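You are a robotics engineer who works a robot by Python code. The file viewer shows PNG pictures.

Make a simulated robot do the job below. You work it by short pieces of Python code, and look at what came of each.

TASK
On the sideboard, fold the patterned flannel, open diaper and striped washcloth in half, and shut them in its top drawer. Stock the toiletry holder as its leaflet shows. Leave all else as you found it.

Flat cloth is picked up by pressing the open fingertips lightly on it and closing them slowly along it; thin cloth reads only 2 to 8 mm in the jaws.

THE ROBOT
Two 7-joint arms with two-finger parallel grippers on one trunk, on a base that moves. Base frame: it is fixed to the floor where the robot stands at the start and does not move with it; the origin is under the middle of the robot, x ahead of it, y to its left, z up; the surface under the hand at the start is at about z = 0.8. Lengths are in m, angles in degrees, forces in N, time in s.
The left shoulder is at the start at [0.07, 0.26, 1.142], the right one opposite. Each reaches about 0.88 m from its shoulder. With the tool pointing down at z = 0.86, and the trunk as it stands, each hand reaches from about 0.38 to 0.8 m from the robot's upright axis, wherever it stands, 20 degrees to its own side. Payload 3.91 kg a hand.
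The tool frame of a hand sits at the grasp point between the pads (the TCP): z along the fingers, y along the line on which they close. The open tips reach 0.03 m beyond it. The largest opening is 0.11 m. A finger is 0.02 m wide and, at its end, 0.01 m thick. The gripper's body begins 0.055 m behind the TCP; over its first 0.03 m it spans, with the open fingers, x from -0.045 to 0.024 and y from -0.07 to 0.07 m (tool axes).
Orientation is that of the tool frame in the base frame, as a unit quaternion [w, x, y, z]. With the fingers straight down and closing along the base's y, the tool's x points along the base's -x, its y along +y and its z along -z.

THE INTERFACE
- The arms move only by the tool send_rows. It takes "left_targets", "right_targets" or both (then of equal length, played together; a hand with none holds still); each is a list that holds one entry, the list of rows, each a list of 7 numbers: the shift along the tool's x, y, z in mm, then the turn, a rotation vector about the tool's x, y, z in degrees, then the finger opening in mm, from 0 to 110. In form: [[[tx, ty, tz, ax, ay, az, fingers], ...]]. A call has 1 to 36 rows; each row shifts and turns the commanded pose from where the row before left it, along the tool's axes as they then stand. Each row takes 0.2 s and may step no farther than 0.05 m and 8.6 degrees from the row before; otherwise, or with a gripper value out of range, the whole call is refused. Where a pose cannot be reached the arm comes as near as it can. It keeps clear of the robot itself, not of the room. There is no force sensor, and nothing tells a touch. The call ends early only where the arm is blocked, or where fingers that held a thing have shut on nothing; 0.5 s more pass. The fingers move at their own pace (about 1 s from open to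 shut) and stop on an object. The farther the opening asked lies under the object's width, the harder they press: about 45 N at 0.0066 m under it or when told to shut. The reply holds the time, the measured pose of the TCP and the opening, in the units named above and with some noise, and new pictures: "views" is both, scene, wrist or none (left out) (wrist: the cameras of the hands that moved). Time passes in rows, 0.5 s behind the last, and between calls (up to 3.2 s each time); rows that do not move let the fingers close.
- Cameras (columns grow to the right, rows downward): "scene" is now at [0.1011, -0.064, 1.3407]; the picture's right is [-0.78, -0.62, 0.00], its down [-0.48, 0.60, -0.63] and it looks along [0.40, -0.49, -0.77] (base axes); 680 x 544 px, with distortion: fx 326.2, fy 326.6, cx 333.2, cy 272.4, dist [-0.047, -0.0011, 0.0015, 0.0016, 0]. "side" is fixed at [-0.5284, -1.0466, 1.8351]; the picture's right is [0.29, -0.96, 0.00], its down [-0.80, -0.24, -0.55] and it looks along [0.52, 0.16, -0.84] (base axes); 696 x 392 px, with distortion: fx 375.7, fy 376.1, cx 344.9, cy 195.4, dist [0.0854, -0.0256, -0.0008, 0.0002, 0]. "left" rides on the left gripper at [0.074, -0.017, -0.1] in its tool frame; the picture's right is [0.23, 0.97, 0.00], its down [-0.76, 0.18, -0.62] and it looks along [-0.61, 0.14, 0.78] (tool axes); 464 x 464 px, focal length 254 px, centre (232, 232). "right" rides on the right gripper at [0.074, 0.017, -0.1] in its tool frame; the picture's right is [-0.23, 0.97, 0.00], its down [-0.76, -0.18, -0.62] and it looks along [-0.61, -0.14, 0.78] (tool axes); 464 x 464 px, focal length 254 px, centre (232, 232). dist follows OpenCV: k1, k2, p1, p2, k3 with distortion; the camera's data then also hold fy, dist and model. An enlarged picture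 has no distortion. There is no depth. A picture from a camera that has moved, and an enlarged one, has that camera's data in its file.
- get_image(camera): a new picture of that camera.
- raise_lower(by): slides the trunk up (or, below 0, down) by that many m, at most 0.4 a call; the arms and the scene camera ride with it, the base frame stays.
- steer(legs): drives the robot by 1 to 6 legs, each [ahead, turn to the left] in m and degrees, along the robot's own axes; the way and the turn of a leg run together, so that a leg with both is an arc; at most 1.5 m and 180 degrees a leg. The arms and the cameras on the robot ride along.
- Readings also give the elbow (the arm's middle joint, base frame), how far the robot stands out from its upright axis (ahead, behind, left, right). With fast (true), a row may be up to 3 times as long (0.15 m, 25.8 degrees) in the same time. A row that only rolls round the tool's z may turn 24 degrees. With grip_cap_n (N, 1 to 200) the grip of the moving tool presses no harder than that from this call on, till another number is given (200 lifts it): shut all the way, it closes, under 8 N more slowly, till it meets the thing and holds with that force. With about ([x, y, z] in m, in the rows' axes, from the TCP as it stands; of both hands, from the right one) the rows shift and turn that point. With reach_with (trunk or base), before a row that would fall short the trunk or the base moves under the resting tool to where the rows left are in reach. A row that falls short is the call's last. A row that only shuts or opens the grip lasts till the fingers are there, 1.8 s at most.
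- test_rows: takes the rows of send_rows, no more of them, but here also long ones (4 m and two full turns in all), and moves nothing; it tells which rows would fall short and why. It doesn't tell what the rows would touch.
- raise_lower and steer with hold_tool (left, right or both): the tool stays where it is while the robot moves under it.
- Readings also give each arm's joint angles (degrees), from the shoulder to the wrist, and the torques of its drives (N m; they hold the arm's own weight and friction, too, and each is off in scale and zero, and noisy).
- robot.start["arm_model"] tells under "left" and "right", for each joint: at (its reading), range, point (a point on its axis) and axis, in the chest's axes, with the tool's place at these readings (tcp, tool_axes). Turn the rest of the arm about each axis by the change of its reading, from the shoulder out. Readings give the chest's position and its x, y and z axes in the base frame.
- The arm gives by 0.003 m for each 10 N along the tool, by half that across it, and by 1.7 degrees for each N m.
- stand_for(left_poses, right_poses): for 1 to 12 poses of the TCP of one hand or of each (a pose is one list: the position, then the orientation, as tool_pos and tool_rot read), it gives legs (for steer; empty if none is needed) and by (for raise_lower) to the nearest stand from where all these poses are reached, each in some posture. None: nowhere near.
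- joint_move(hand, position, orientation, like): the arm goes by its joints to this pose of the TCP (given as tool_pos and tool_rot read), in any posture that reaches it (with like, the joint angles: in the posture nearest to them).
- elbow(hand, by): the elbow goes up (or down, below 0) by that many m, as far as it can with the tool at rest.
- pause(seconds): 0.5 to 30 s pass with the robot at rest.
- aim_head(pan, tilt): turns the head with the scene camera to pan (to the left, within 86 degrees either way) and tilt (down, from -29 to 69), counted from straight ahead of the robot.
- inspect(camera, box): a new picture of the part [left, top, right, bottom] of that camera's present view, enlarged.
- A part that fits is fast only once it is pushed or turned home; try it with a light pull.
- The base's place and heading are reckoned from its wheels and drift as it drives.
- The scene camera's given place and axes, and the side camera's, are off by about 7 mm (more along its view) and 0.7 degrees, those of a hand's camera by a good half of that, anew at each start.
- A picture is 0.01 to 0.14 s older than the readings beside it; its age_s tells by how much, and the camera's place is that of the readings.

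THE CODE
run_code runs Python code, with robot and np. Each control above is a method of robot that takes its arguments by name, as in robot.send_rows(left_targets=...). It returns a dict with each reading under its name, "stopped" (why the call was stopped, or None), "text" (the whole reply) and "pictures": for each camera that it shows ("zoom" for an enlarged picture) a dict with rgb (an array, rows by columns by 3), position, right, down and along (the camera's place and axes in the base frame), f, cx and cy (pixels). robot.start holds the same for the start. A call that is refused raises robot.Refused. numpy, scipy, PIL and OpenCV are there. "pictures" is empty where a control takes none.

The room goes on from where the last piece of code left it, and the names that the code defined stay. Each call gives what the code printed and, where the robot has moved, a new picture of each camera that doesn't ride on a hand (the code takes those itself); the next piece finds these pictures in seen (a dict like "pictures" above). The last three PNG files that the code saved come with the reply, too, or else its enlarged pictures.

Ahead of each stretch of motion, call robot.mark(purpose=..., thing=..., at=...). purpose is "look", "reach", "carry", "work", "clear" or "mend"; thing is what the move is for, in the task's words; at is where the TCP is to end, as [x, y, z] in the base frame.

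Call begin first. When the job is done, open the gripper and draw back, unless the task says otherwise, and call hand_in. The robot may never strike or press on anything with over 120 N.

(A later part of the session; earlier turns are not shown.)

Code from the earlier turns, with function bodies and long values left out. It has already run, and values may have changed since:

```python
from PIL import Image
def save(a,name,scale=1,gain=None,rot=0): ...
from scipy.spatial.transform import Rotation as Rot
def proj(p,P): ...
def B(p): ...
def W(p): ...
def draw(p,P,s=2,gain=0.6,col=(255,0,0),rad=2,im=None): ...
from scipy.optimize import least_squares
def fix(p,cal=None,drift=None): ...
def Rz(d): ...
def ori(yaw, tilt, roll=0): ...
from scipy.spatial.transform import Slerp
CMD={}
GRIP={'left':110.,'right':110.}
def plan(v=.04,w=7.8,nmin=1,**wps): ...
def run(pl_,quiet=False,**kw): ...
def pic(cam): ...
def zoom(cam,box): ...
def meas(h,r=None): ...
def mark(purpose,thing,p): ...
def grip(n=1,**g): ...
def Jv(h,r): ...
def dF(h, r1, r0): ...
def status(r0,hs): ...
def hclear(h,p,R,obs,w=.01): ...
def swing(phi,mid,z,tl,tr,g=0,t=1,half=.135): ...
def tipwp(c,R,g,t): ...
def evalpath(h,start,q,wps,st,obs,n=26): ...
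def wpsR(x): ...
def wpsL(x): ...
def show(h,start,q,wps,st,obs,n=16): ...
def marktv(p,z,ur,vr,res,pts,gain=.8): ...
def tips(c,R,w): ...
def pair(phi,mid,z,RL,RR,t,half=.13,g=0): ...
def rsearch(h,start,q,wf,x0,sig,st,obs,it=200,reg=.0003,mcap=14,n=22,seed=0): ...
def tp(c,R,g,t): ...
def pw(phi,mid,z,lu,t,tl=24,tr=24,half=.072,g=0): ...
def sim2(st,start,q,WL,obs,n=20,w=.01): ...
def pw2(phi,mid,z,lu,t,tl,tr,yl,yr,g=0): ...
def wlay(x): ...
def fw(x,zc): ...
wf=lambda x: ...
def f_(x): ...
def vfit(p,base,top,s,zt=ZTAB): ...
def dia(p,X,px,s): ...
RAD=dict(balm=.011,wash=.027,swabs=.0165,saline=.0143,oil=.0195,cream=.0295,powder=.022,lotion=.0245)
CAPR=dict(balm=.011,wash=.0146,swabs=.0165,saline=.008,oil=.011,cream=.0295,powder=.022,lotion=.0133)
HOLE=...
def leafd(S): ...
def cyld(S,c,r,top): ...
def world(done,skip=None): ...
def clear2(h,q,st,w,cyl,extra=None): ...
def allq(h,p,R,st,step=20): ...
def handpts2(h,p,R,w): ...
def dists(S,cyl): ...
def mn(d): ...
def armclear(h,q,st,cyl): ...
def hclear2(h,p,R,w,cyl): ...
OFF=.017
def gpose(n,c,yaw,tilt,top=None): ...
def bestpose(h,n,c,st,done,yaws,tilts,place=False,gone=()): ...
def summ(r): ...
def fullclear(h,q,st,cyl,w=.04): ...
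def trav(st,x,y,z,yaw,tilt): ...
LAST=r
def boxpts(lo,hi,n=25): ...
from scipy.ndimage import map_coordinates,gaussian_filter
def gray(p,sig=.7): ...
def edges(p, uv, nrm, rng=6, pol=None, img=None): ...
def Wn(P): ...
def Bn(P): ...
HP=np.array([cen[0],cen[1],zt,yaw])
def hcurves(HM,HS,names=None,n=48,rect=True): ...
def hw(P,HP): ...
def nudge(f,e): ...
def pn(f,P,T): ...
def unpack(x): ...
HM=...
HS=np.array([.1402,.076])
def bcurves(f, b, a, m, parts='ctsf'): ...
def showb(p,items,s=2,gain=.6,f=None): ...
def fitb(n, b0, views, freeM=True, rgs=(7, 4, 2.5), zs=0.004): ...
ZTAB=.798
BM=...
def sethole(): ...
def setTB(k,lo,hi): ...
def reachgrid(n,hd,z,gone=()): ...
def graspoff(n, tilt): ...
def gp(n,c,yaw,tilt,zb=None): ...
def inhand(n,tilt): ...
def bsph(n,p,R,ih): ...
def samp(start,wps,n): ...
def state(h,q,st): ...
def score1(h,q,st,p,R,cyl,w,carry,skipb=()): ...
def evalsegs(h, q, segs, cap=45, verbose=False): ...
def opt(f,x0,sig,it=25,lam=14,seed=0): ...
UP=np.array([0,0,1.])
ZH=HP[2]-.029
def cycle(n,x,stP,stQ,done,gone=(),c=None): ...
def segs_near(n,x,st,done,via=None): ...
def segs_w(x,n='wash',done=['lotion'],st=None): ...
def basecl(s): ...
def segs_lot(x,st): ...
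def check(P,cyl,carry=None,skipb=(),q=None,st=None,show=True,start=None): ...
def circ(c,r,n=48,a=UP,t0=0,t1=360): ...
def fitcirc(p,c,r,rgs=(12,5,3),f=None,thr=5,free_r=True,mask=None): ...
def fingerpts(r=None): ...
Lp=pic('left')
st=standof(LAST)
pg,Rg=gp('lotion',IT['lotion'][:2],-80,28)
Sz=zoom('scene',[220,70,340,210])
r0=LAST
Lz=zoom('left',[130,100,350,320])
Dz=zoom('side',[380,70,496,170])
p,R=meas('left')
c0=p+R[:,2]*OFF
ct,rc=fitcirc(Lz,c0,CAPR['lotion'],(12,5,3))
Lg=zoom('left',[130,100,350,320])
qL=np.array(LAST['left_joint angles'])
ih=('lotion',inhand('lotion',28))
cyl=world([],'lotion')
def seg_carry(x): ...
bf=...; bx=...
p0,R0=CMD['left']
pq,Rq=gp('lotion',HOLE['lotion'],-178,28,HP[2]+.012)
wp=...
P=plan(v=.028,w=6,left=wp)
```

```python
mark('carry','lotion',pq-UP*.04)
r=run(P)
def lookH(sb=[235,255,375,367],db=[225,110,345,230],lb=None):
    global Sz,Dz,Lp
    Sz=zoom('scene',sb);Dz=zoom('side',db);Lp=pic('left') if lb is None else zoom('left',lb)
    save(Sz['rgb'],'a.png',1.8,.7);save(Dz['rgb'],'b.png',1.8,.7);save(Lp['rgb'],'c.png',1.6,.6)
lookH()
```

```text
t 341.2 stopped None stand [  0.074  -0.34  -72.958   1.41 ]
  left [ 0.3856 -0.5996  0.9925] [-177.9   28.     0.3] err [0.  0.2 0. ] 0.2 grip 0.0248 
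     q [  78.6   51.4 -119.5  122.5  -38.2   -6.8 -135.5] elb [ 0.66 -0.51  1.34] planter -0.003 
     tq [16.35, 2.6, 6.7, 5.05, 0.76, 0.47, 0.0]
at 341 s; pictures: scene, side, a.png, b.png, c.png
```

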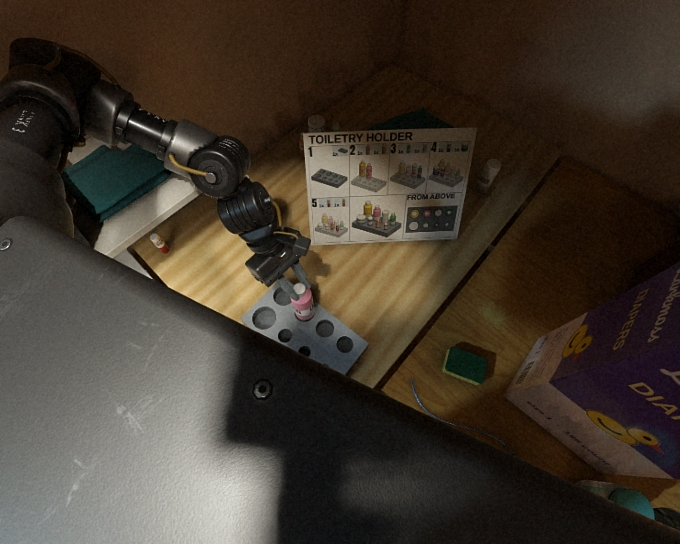

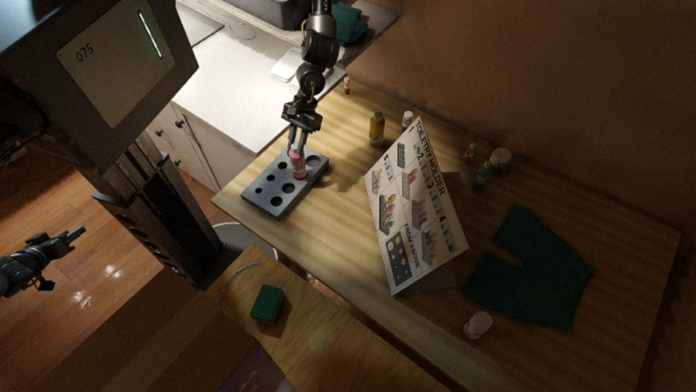

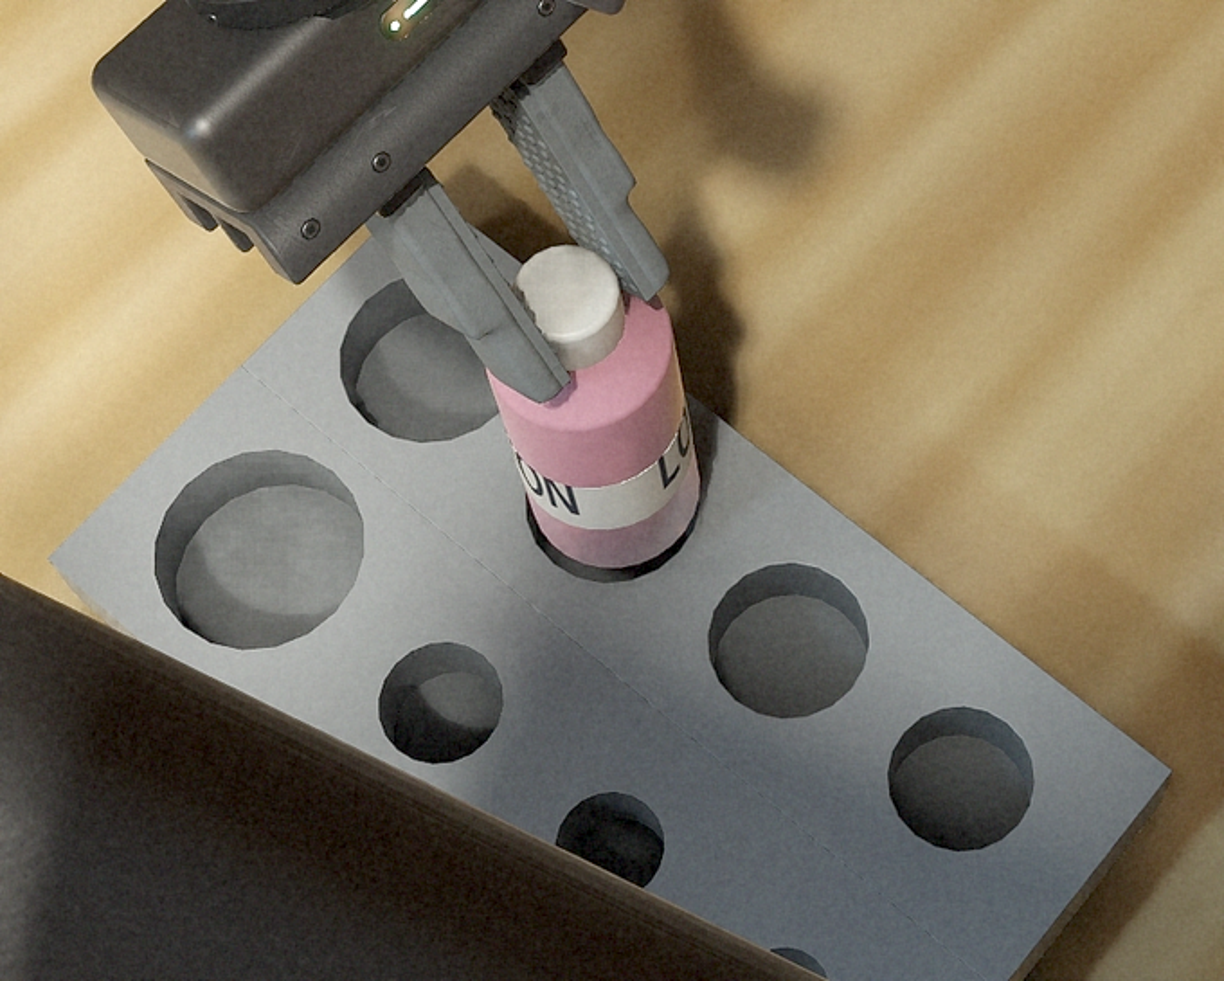

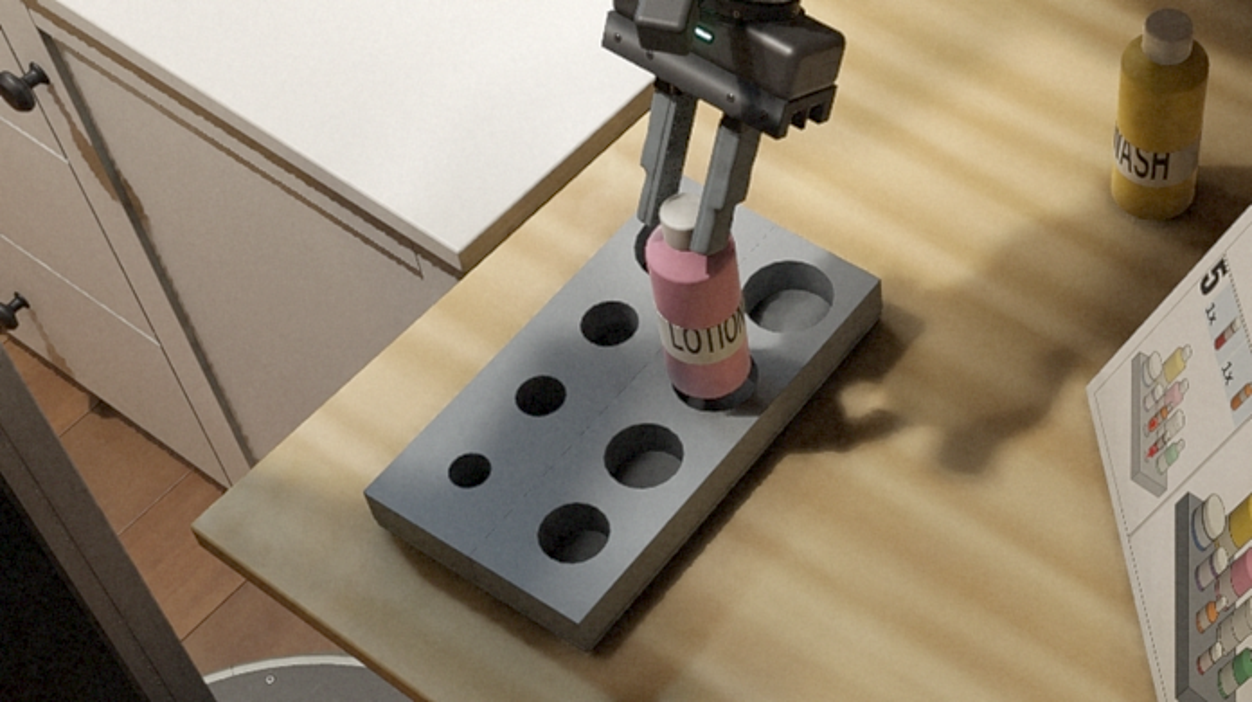

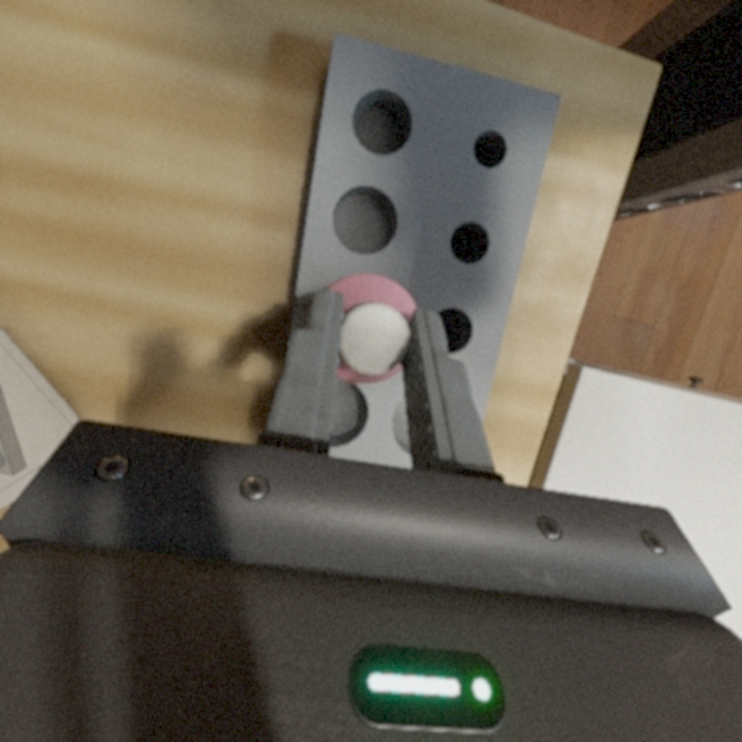

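```python
def hidden(f,P,bots,mg=.002):
    # points P hidden from camera f by upright bottles (name, base)
    c=W(f['position']);out=np.zeros(len(P),bool)
    for n,b in bots:
        for h in np.linspace(0,BM[n][0],24):
            z=b[2]+h;t=(z-P[:,2])/(c[2]-P[:,2]);X=P+(c-P)*t[:,None];r=RAD[n] if h<BM[n][4]+.01 else CAPR[n]
            out|=(t>-.003)&(np.hypot(X[:,0]-b[0],X[:,1]-b[1])<r+mg)
    return out
def reg(p,bots=(),rgs=(14,6,3),thr=8,e0=None,verbose=True,HP_=None):
    HP_=HP if HP_ is None else HP_;f0=fix(p);P,T,lab=hcurves(HM,HS);P=hw(P,HP_);T=T@Rz(HP_[3]).T;img=gray(p);e=np.zeros(6) if e0 is None else e0.copy();hid=hidden(f0,P,bots)
    if e0 is None:
        # coarse search for the picture shift, on the dark holes
        uv,nr=pn(f0,P,T);g=gaussian_filter(img.mean(2),1.5);k=(lab!='e')&~hid;best=(-1e9,0,0);sg=np.sign(((uv[k]-np.array([uv[lab==l].mean(0) for l in lab[k]]))*nr[k]).sum(1))[:,None]
        for dx in np.arange(-30,31,2.):
            for dy in np.arange(-30,31,2.):
                a=uv[k]+[dx,dy]+2.5*nr[k]*sg;b=uv[k]+[dx,dy]-2.5*nr[k]*sg;s=np.clip(map_coordinates(g,a.T[::-1],order=1)-map_coordinates(g,b.T[::-1],order=1),-15,15).sum();best=max(best,(s,dx,dy))
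        d=(B(HP_[:3])-f0['position'])@f0['along'];e[3]=-best[1]*d/f0['f'];e[4]=-best[2]*d/f0['f'];rgs=(6,4,2.5)
    for rg in rgs:
        uv,nr=pn(nudge(f0,e),P,T);m,s=edges(p,uv,nr,rg,img=img);ok=(s>thr)&~hid
        def rr(e):return ((proj(nudge(f0,e),Bn(P))-m)*nr).sum(1)[ok]/.35
        w=np.ones(ok.sum())
        for k in range(4):
            w=1/np.sqrt(1+(rr(e)/(rg/1.5 if k==0 else 1.5))**2);e=least_squares(lambda e:np.r_[rr(e)*w*.35,e[:3]/.006,e[3:]/.006],e,x_scale=.001).x
    if verbose:print('  reg',p['cam'],'rot',np.degrees(e[:3]).round(2),'mm',(e[3:]*1000).round(1),'in',int((abs(rr(e))<2).sum()),'/',ok.sum(),'med',round(np.median(abs(rr(e)))*.35,2))
    f=nudge(f0,e);f['e']=e;return f
def fitheld(n,b0,views,a0=UP,rgs=(8,4,2.5),others=(),tiltsd=1.5,zsd=.005):
    x0=np.array([*b0,a0[0],a0[1]]);x=x0.copy();ax=lambda x:np.array([x[3],x[4],1.])
    for rg in rgs:
        O=[]
        for f,parts in views:
            P,T,lab=bcurves(f,x[:3],ax(x),BM[n],parts);uv,nr=pn(f,P,T);m,s=edges(f,uv,nr,rg);O.append((m,nr,(s>6)&~hidden(f,P,others,.001)))
        def rr(x):return np.concatenate([((proj(f,Bn(bcurves(f,x[:3],ax(x),BM[n],parts)[0]))-m)*nr).sum(1)[ok]/.4 for (f,parts),(m,nr,ok) in zip(views,O)])
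        for k in range(4):
            w=1/np.sqrt(1+(rr(x)/(rg*2 if k==0 else 2))**2);sol=least_squares(lambda x:np.r_[rr(x)*w*.5,(x[:2]-x0[:2])/.01,(x[2]-x0[2])/zsd,(x[3:]-x0[3:])/np.radians(tiltsd)],x,x_scale=.001);x=sol.x
    sd=np.sqrt(np.diag(np.linalg.inv(sol.jac.T@sol.jac)))
    print('  foot-hole mm',((x[:3]-[*HOLE[n],HP[2]])*1000).round(1),'lean deg',np.degrees(x[3:]).round(2),'sd',(sd[:3]*1000).round(2),'med',round(np.median(abs(rr(x)))*.4,2));return x[:3],ax(x)/np.linalg.norm(ax(x))
def showfit(f,n,b,a,name,s=2,gain=.7):
    im=draw(f,Bn(hw(hcurves(HM,HS)[0],HP)),s,gain,col=(0,255,255),rad=1);im=draw(f,Bn(bcurves(f,b,a,BM[n],'ctsf')[0]),s,gain,rad=1,im=im);Image.fromarray(im).save(name)
p,R=meas('left');b0=p+R@ih[1][0];print('kin',((b0-[*HOLE['lotion'],HP[2]])*1000).round(1))
fS=reg(Sz,[('lotion',b0)]);fD=reg(Dz,[('lotion',b0)]);fL=reg(Lp,[('lotion',b0)])
b,a=fitheld('lotion',b0,[(fS,'sf'),(fD,'sft')])
showfit(fS,'lotion',b,a,'a.png');showfit(fD,'lotion',b,a,'b.png');showfit(fL,'lotion',b,a,'c.png')
```

```text
kin [-0.1 -0.1 12.1]
  reg scene rot [-0.13  0.1   0.45] mm [ 1.7  1.8 -0.8] in 345 / 350 med 0.17
  reg side rot [-0.01  0.28  0.52] mm [ 7.4 -2.3  5.9] in 416 / 420 med 0.15
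  reg left rot [0.01 0.12 0.51] mm [ 1.9  0.3 -0.4] in 263 / 327 med 0.41
  foot-hole mm [-2.6 -0.1 11. ] lean deg [0.6  0.62] sd [0.14 0.11 0.28] med 0.23
at 341 s; pictures: a.png, b.png, c.png
```

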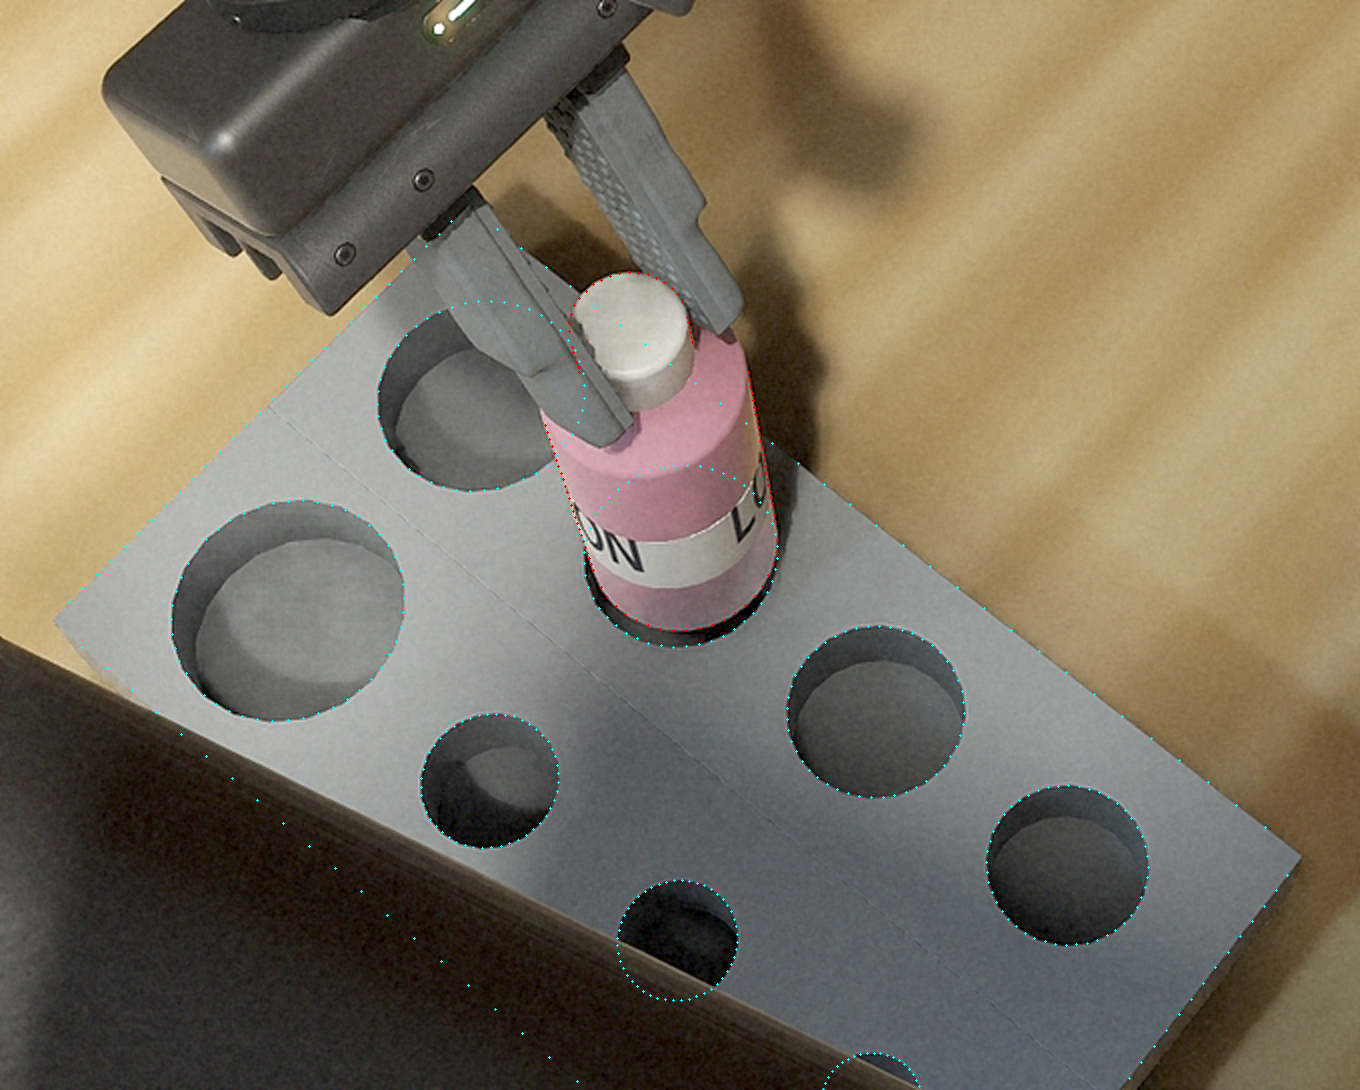

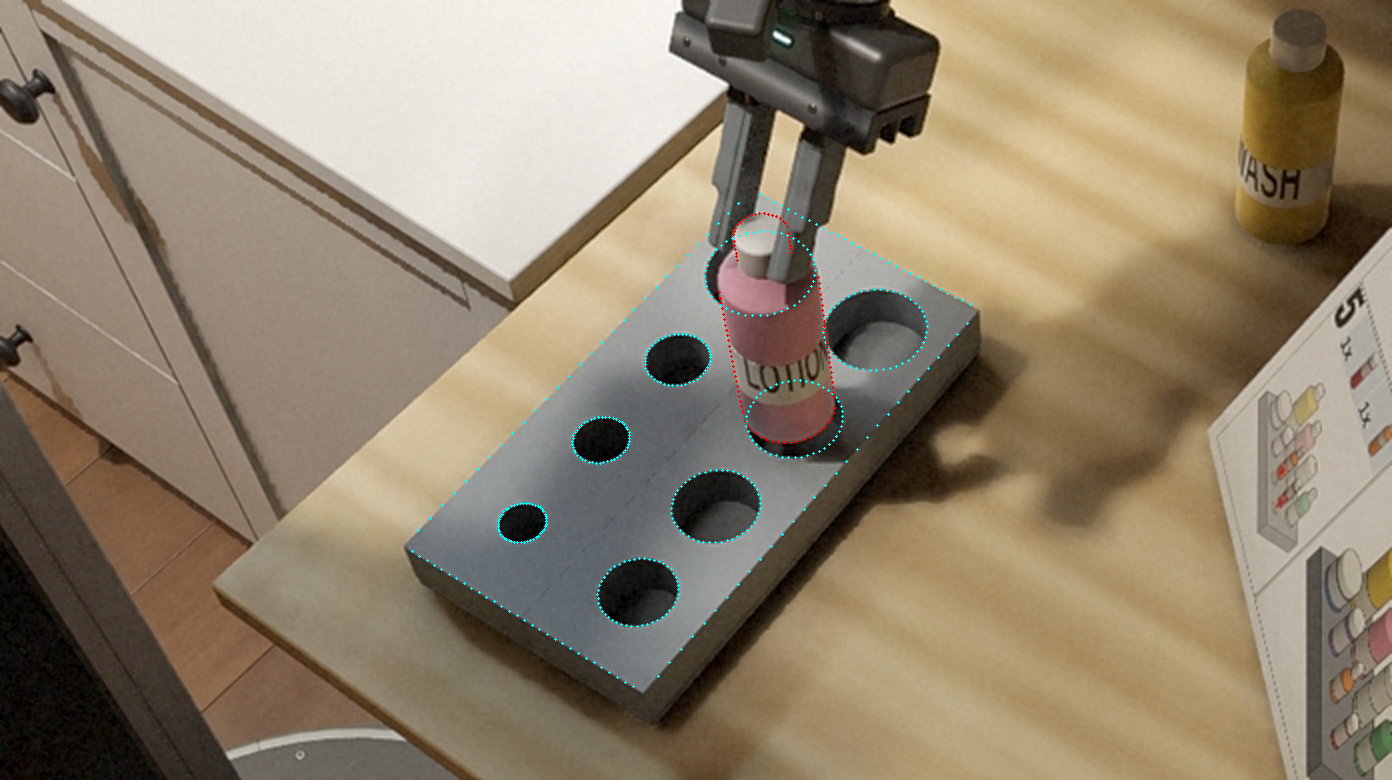

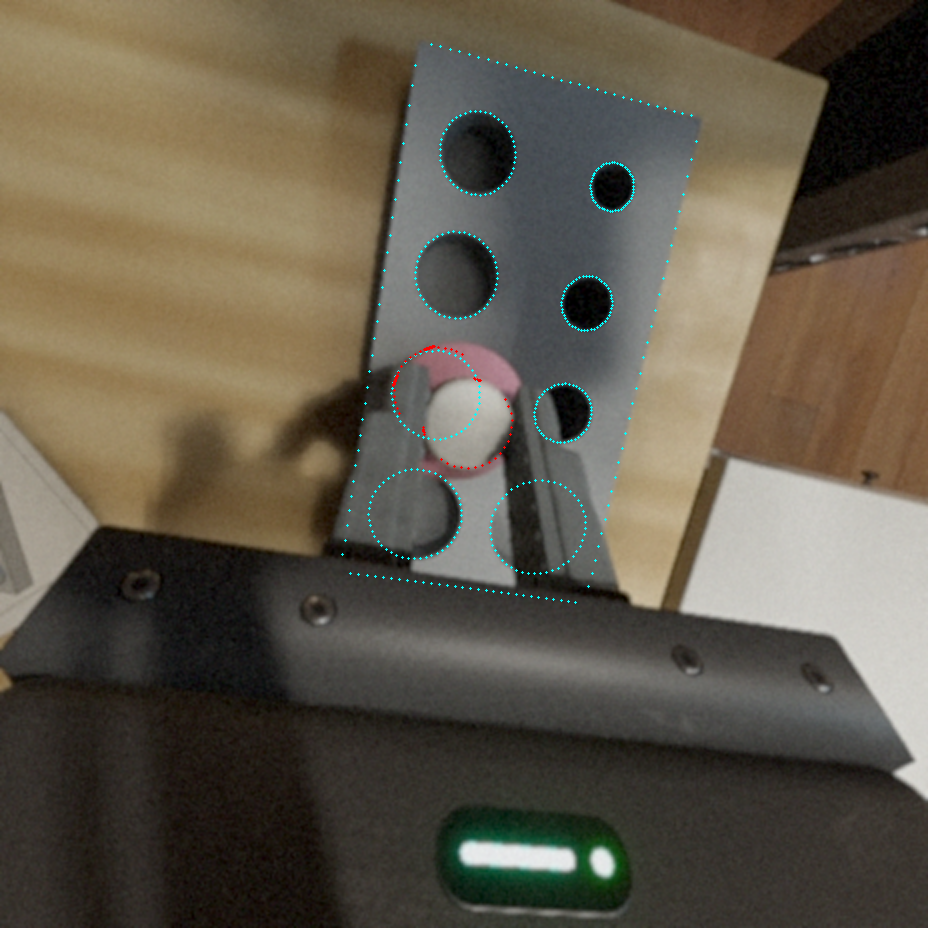

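```python
img=gray(Sz)
for k in('cream','powder','oil'):
    best=[]
    for d in np.arange(.018,.036,.0005):
        Pp,T=circ(np.array([*HOLE[k],HP[2]-d]),HM[k][2],72);c=W(fS['position']);t=(HP[2]-Pp[:,2])/(c[2]-Pp[:,2]);X=Pp+(c-Pp)*t[:,None];vis=np.hypot(*(X[:,:2]-HOLE[k]).T)<HM[k][2]-.003
        uv,nr=pn(fS,Pp[vis],T[vis]);g=img.mean(2);best.append((abs(np.mean(map_coordinates(g,(uv+nr).T[::-1],order=1)-map_coordinates(g,(uv-nr).T[::-1],order=1))),round(d,4)))
    print(k,max(best))
def aim(n,b,a,h,k=1.):
    # hand pose that brings the measured foot b (axis a) upright over its hole, h above the rim
    p,R=CMD['left'];M=Rot.from_rotvec(np.cross(a,UP)*k).as_matrix();return np.array([*HOLE[n],HP[2]+h])+M@(p-b),M@R
p1,R1=aim('lotion',b,a,.003,.8);print(((p1-CMD['left'][0])*1000).round(1))
r0=LAST;r=run(plan(v=.005,left=[(p1,R1,0)]),quiet=True);status(r0,['left'])
lookH()
def measure(n,b0,placed=(),parts=('sf','sft'),show=True,**kw):
    global fS,fD
    bots=[(n,b0)]+[(k,np.array([*HOLE[k],ZH])) for k in placed];fS=reg(Sz,bots);fD=reg(Dz,bots)
    b,a=fitheld(n,b0,[(f,pt) for f,pt in zip((fS,fD),parts) if pt],others=bots[1:],**kw)
    if show:showfit(fS,n,b,a,'a.png',1.8);showfit(fD,n,b,a,'b.png',1.8)
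    return b,a
b,a=measure('lotion',np.array([*HOLE['lotion'],HP[2]+.003]),rgs=(4,2.5))
```

```text
cream (np.float64(26.86408460289983), np.float64(0.0275))
powder (np.float64(19.305308383531845), np.float64(0.027))
oil (np.float64(11.209901794829895), np.float64(0.0275))
[ 1.4 -1.2 -8. ]
  left tip [ 0.3827 -0.6009  0.9552] err [0.6 0.2 0.3] dF [0.7 0.2 0.6] grip 0.0248
  reg scene rot [-0.05  0.08  0.45] mm [ 1.6  0.7 -1.1] in 330 / 341 med 0.17
  reg side rot [-0.02  0.28  0.51] mm [ 7.3 -2.   5.9] in 407 / 410 med 0.15
  foot-hole mm [-0.4 -0.6  4.3] lean deg [0.29 0.21] sd [0.13 0.11 0.27] med 0.23
at 342 s; pictures: scene, side, c.png, a.png, b.png
```

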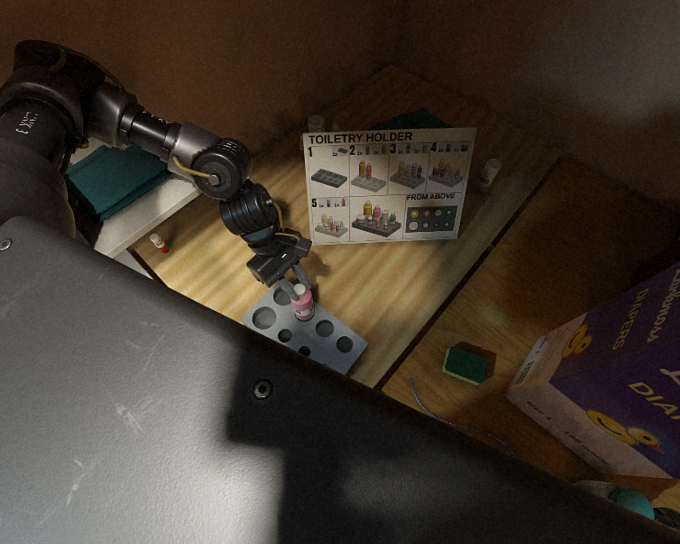

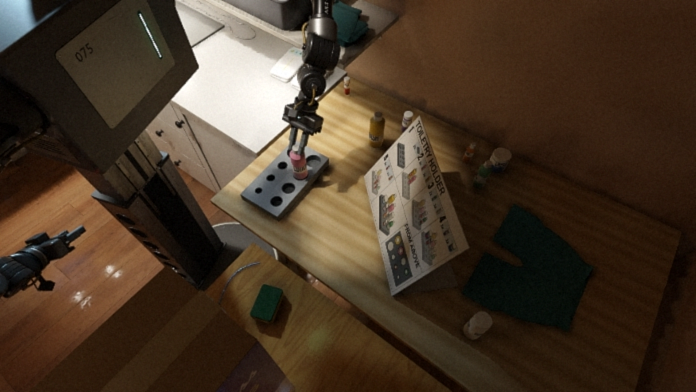

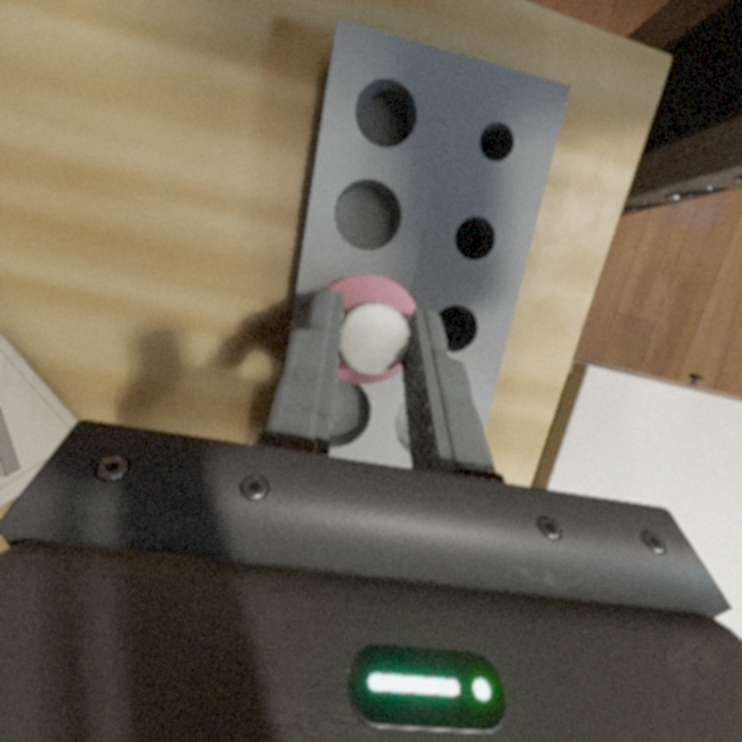

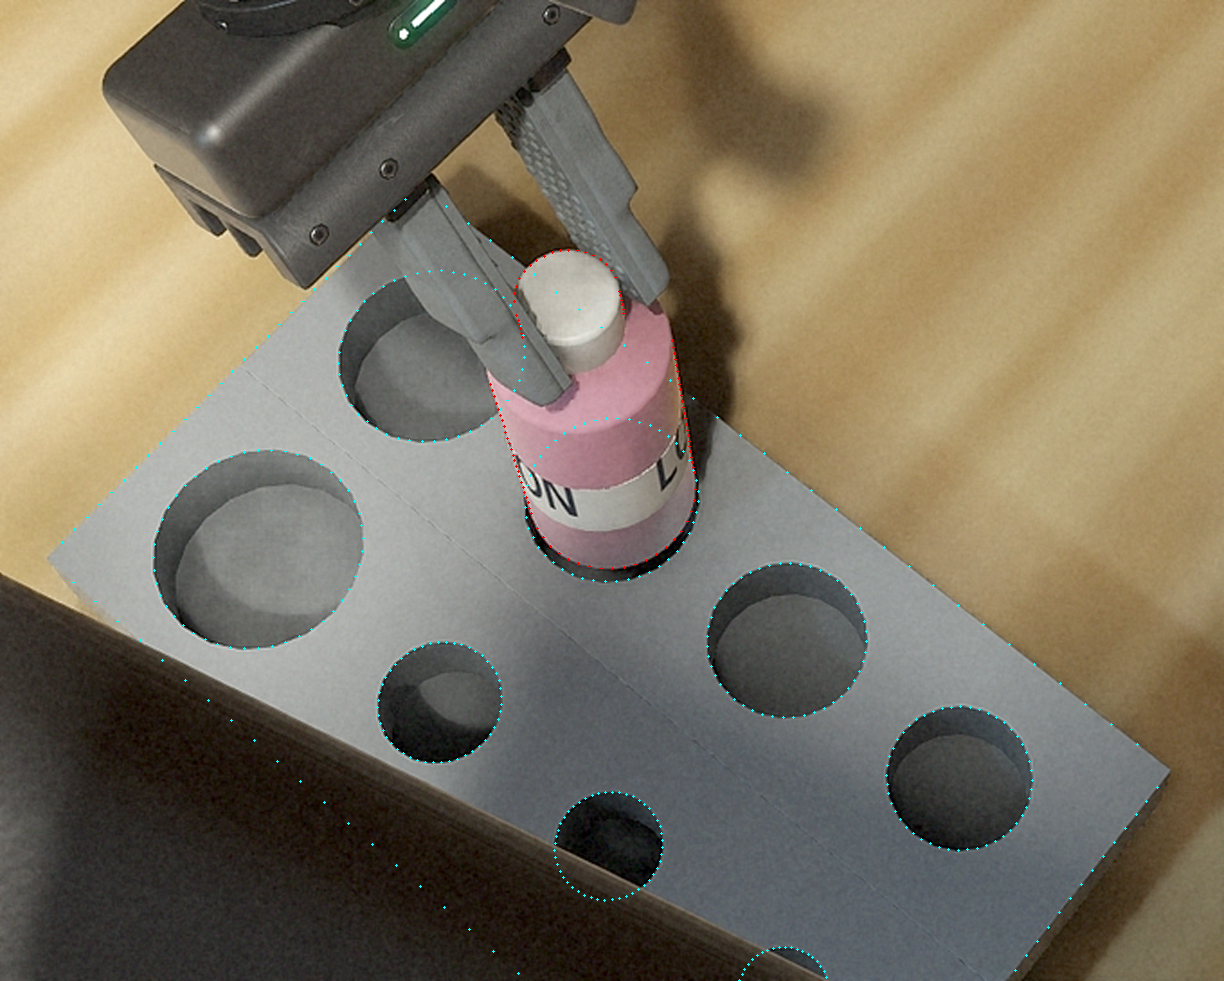

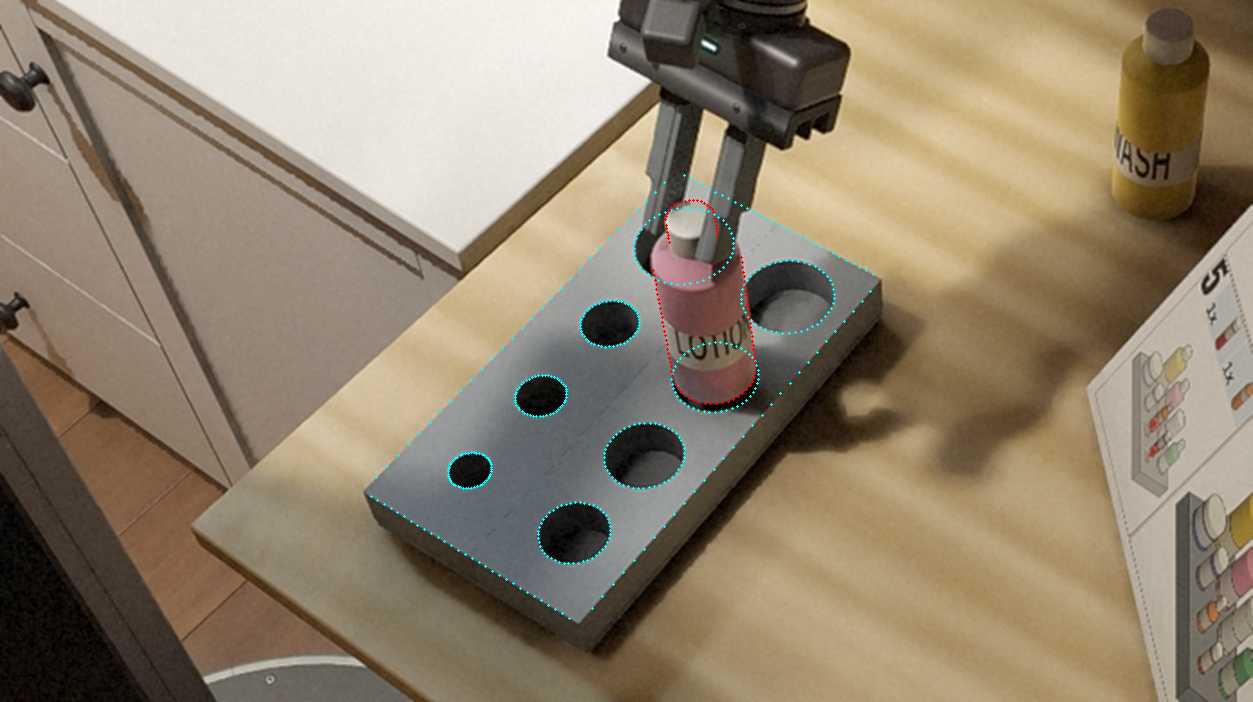

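```python
HDEP=.0275;ZH=HP[2]-HDEP
pI,RI=aim('lotion',b,a,0,.5);r0=LAST
def down(h,n,r0=None,g=None):
    p0,R0=CMD['left'];p1=pI+UP*h;sl=Slerp([0,1],Rot.from_matrix([R0,RI]));rows=[]
    for i in range(n):
        t=(i+1)/n;p=p0+(p1-p0)*t;p[:2]=p1[:2];rows.append((p,RI,GRIP['left'] if g is None else g))
    run({'left':rows},quiet=True);p,R=meas('left');e=(p-p1)*1000
    print('cmd %.1f foot %.1f err'%(h*1000,(p[2]-pI[2])*1000),e.round(1),'rot',np.degrees(Rot.from_matrix(R@RI.T).as_rotvec()).round(1),'dF',dF('left',LAST,r0 or R0I).round(1),'grip',LAST['left_grip_width']);return e[2]
R0I=LAST
mark('work','lotion',pI-UP*HDEP)
if down(-.006,3)<1.8:
    if down(-.022,3)<2.5:down(-.030,2)
lookH()
```

```text
cmd -6.0 foot -6.1 err [ 0.4 -0.1 -0.1] rot [ 0.  -0.2 -0.1] dF [0.1 0.1 0.5] grip 0.0248
cmd -22.0 foot -21.9 err [ 0.7 -0.1  0.1] rot [ 0.  -0.2 -0.1] dF [0.3 0.1 1. ] grip 0.0248
cmd -30.0 foot -26.8 err [0.4 0.4 3.2] rot [-0.1 -0.2 -0.2] dF [1.6 0.7 9.7] grip 0.0248
at 345 s; pictures: scene, side, a.png, b.png, c.png
```

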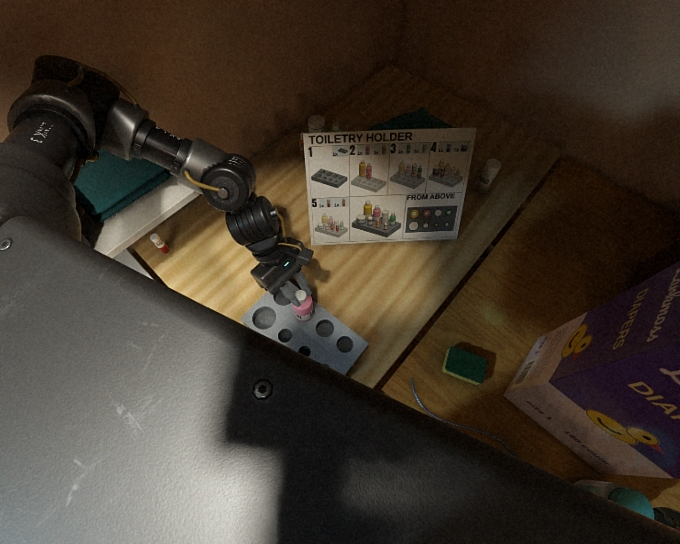

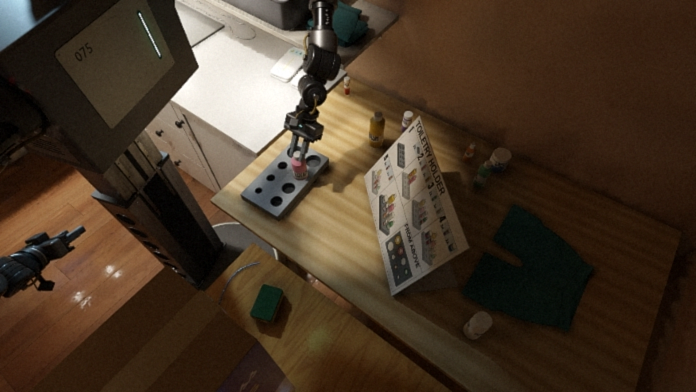

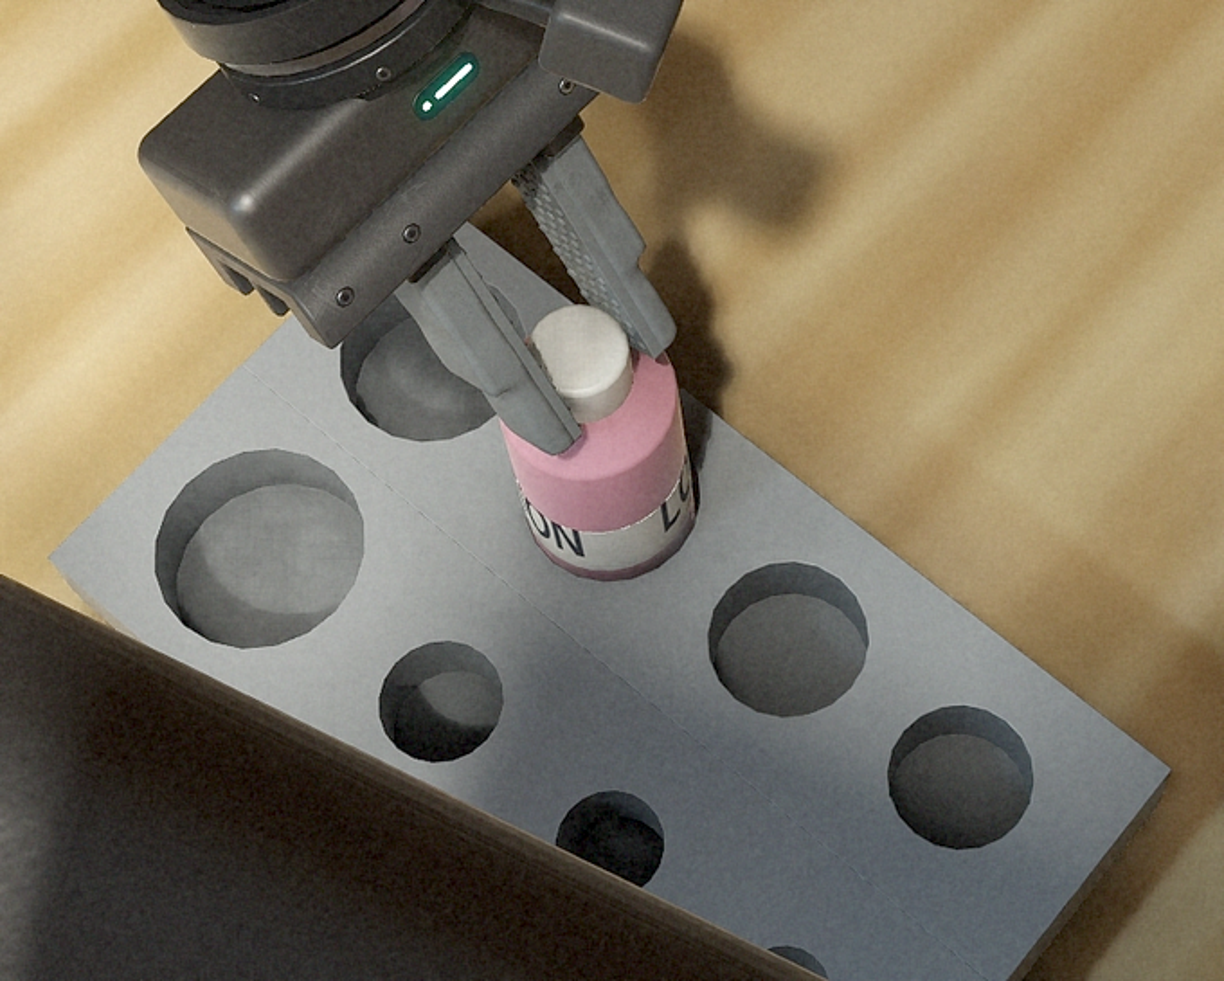

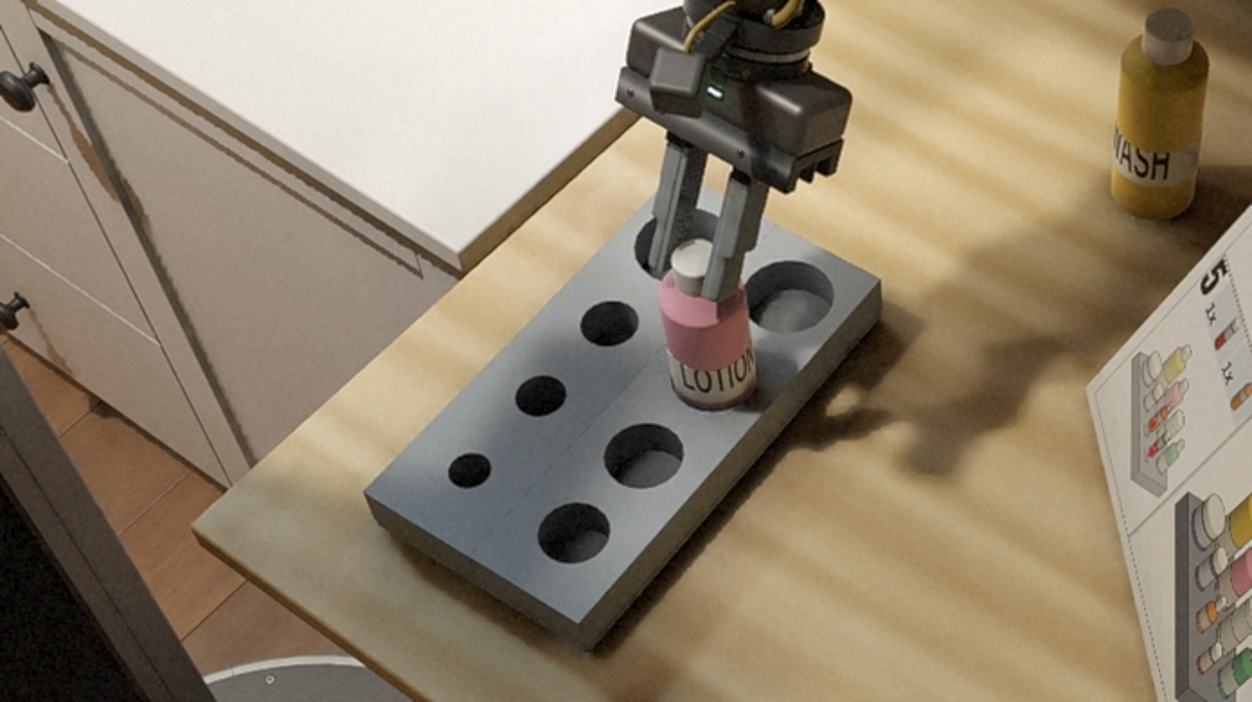

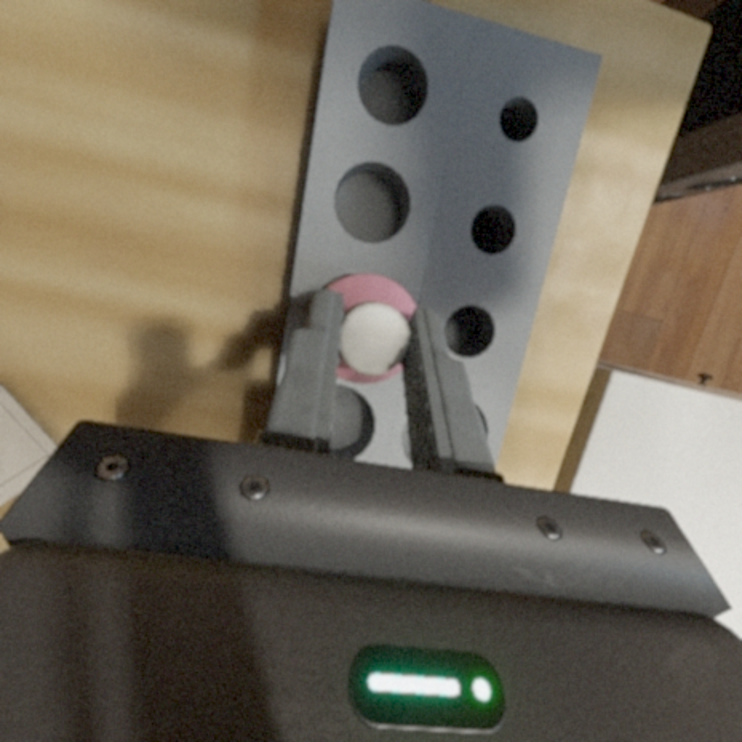

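```python
down(-.035,2)
down(-.0248,3)
Sz1=Sz;Dz1=Dz
lookH()
b,a=measure('lotion',np.array([*HOLE['lotion'],ZH]),parts=('st','st'),rgs=(4,2.5),show=False)
```

```text
cmd -35.0 foot -26.9 err [0.5 0.7 8.1] rot [-0.2 -0.2 -0.2] dF [ 3.6  1.9 22.5] grip 0.0248
cmd -24.8 foot -24.4 err [0.4 0.2 0.4] rot [ 0.1 -0.2 -0. ] dF [-0.5 -1.  -1.3] grip 0.0248
  reg scene rot [-0.02  0.09  0.45] mm [ 1.8  0.2 -0.7] in 321 / 331 med 0.17
  reg side rot [-0.02  0.27  0.52] mm [ 7.3 -2.1  5.8] in 413 / 420 med 0.14
  foot-hole mm [  0.2  -0.2 -27.2] lean deg [0.39 0.61] sd [0.29 0.19 0.37] med 0.43
at 346 s; pictures: scene, side, a.png, b.png, c.png
```

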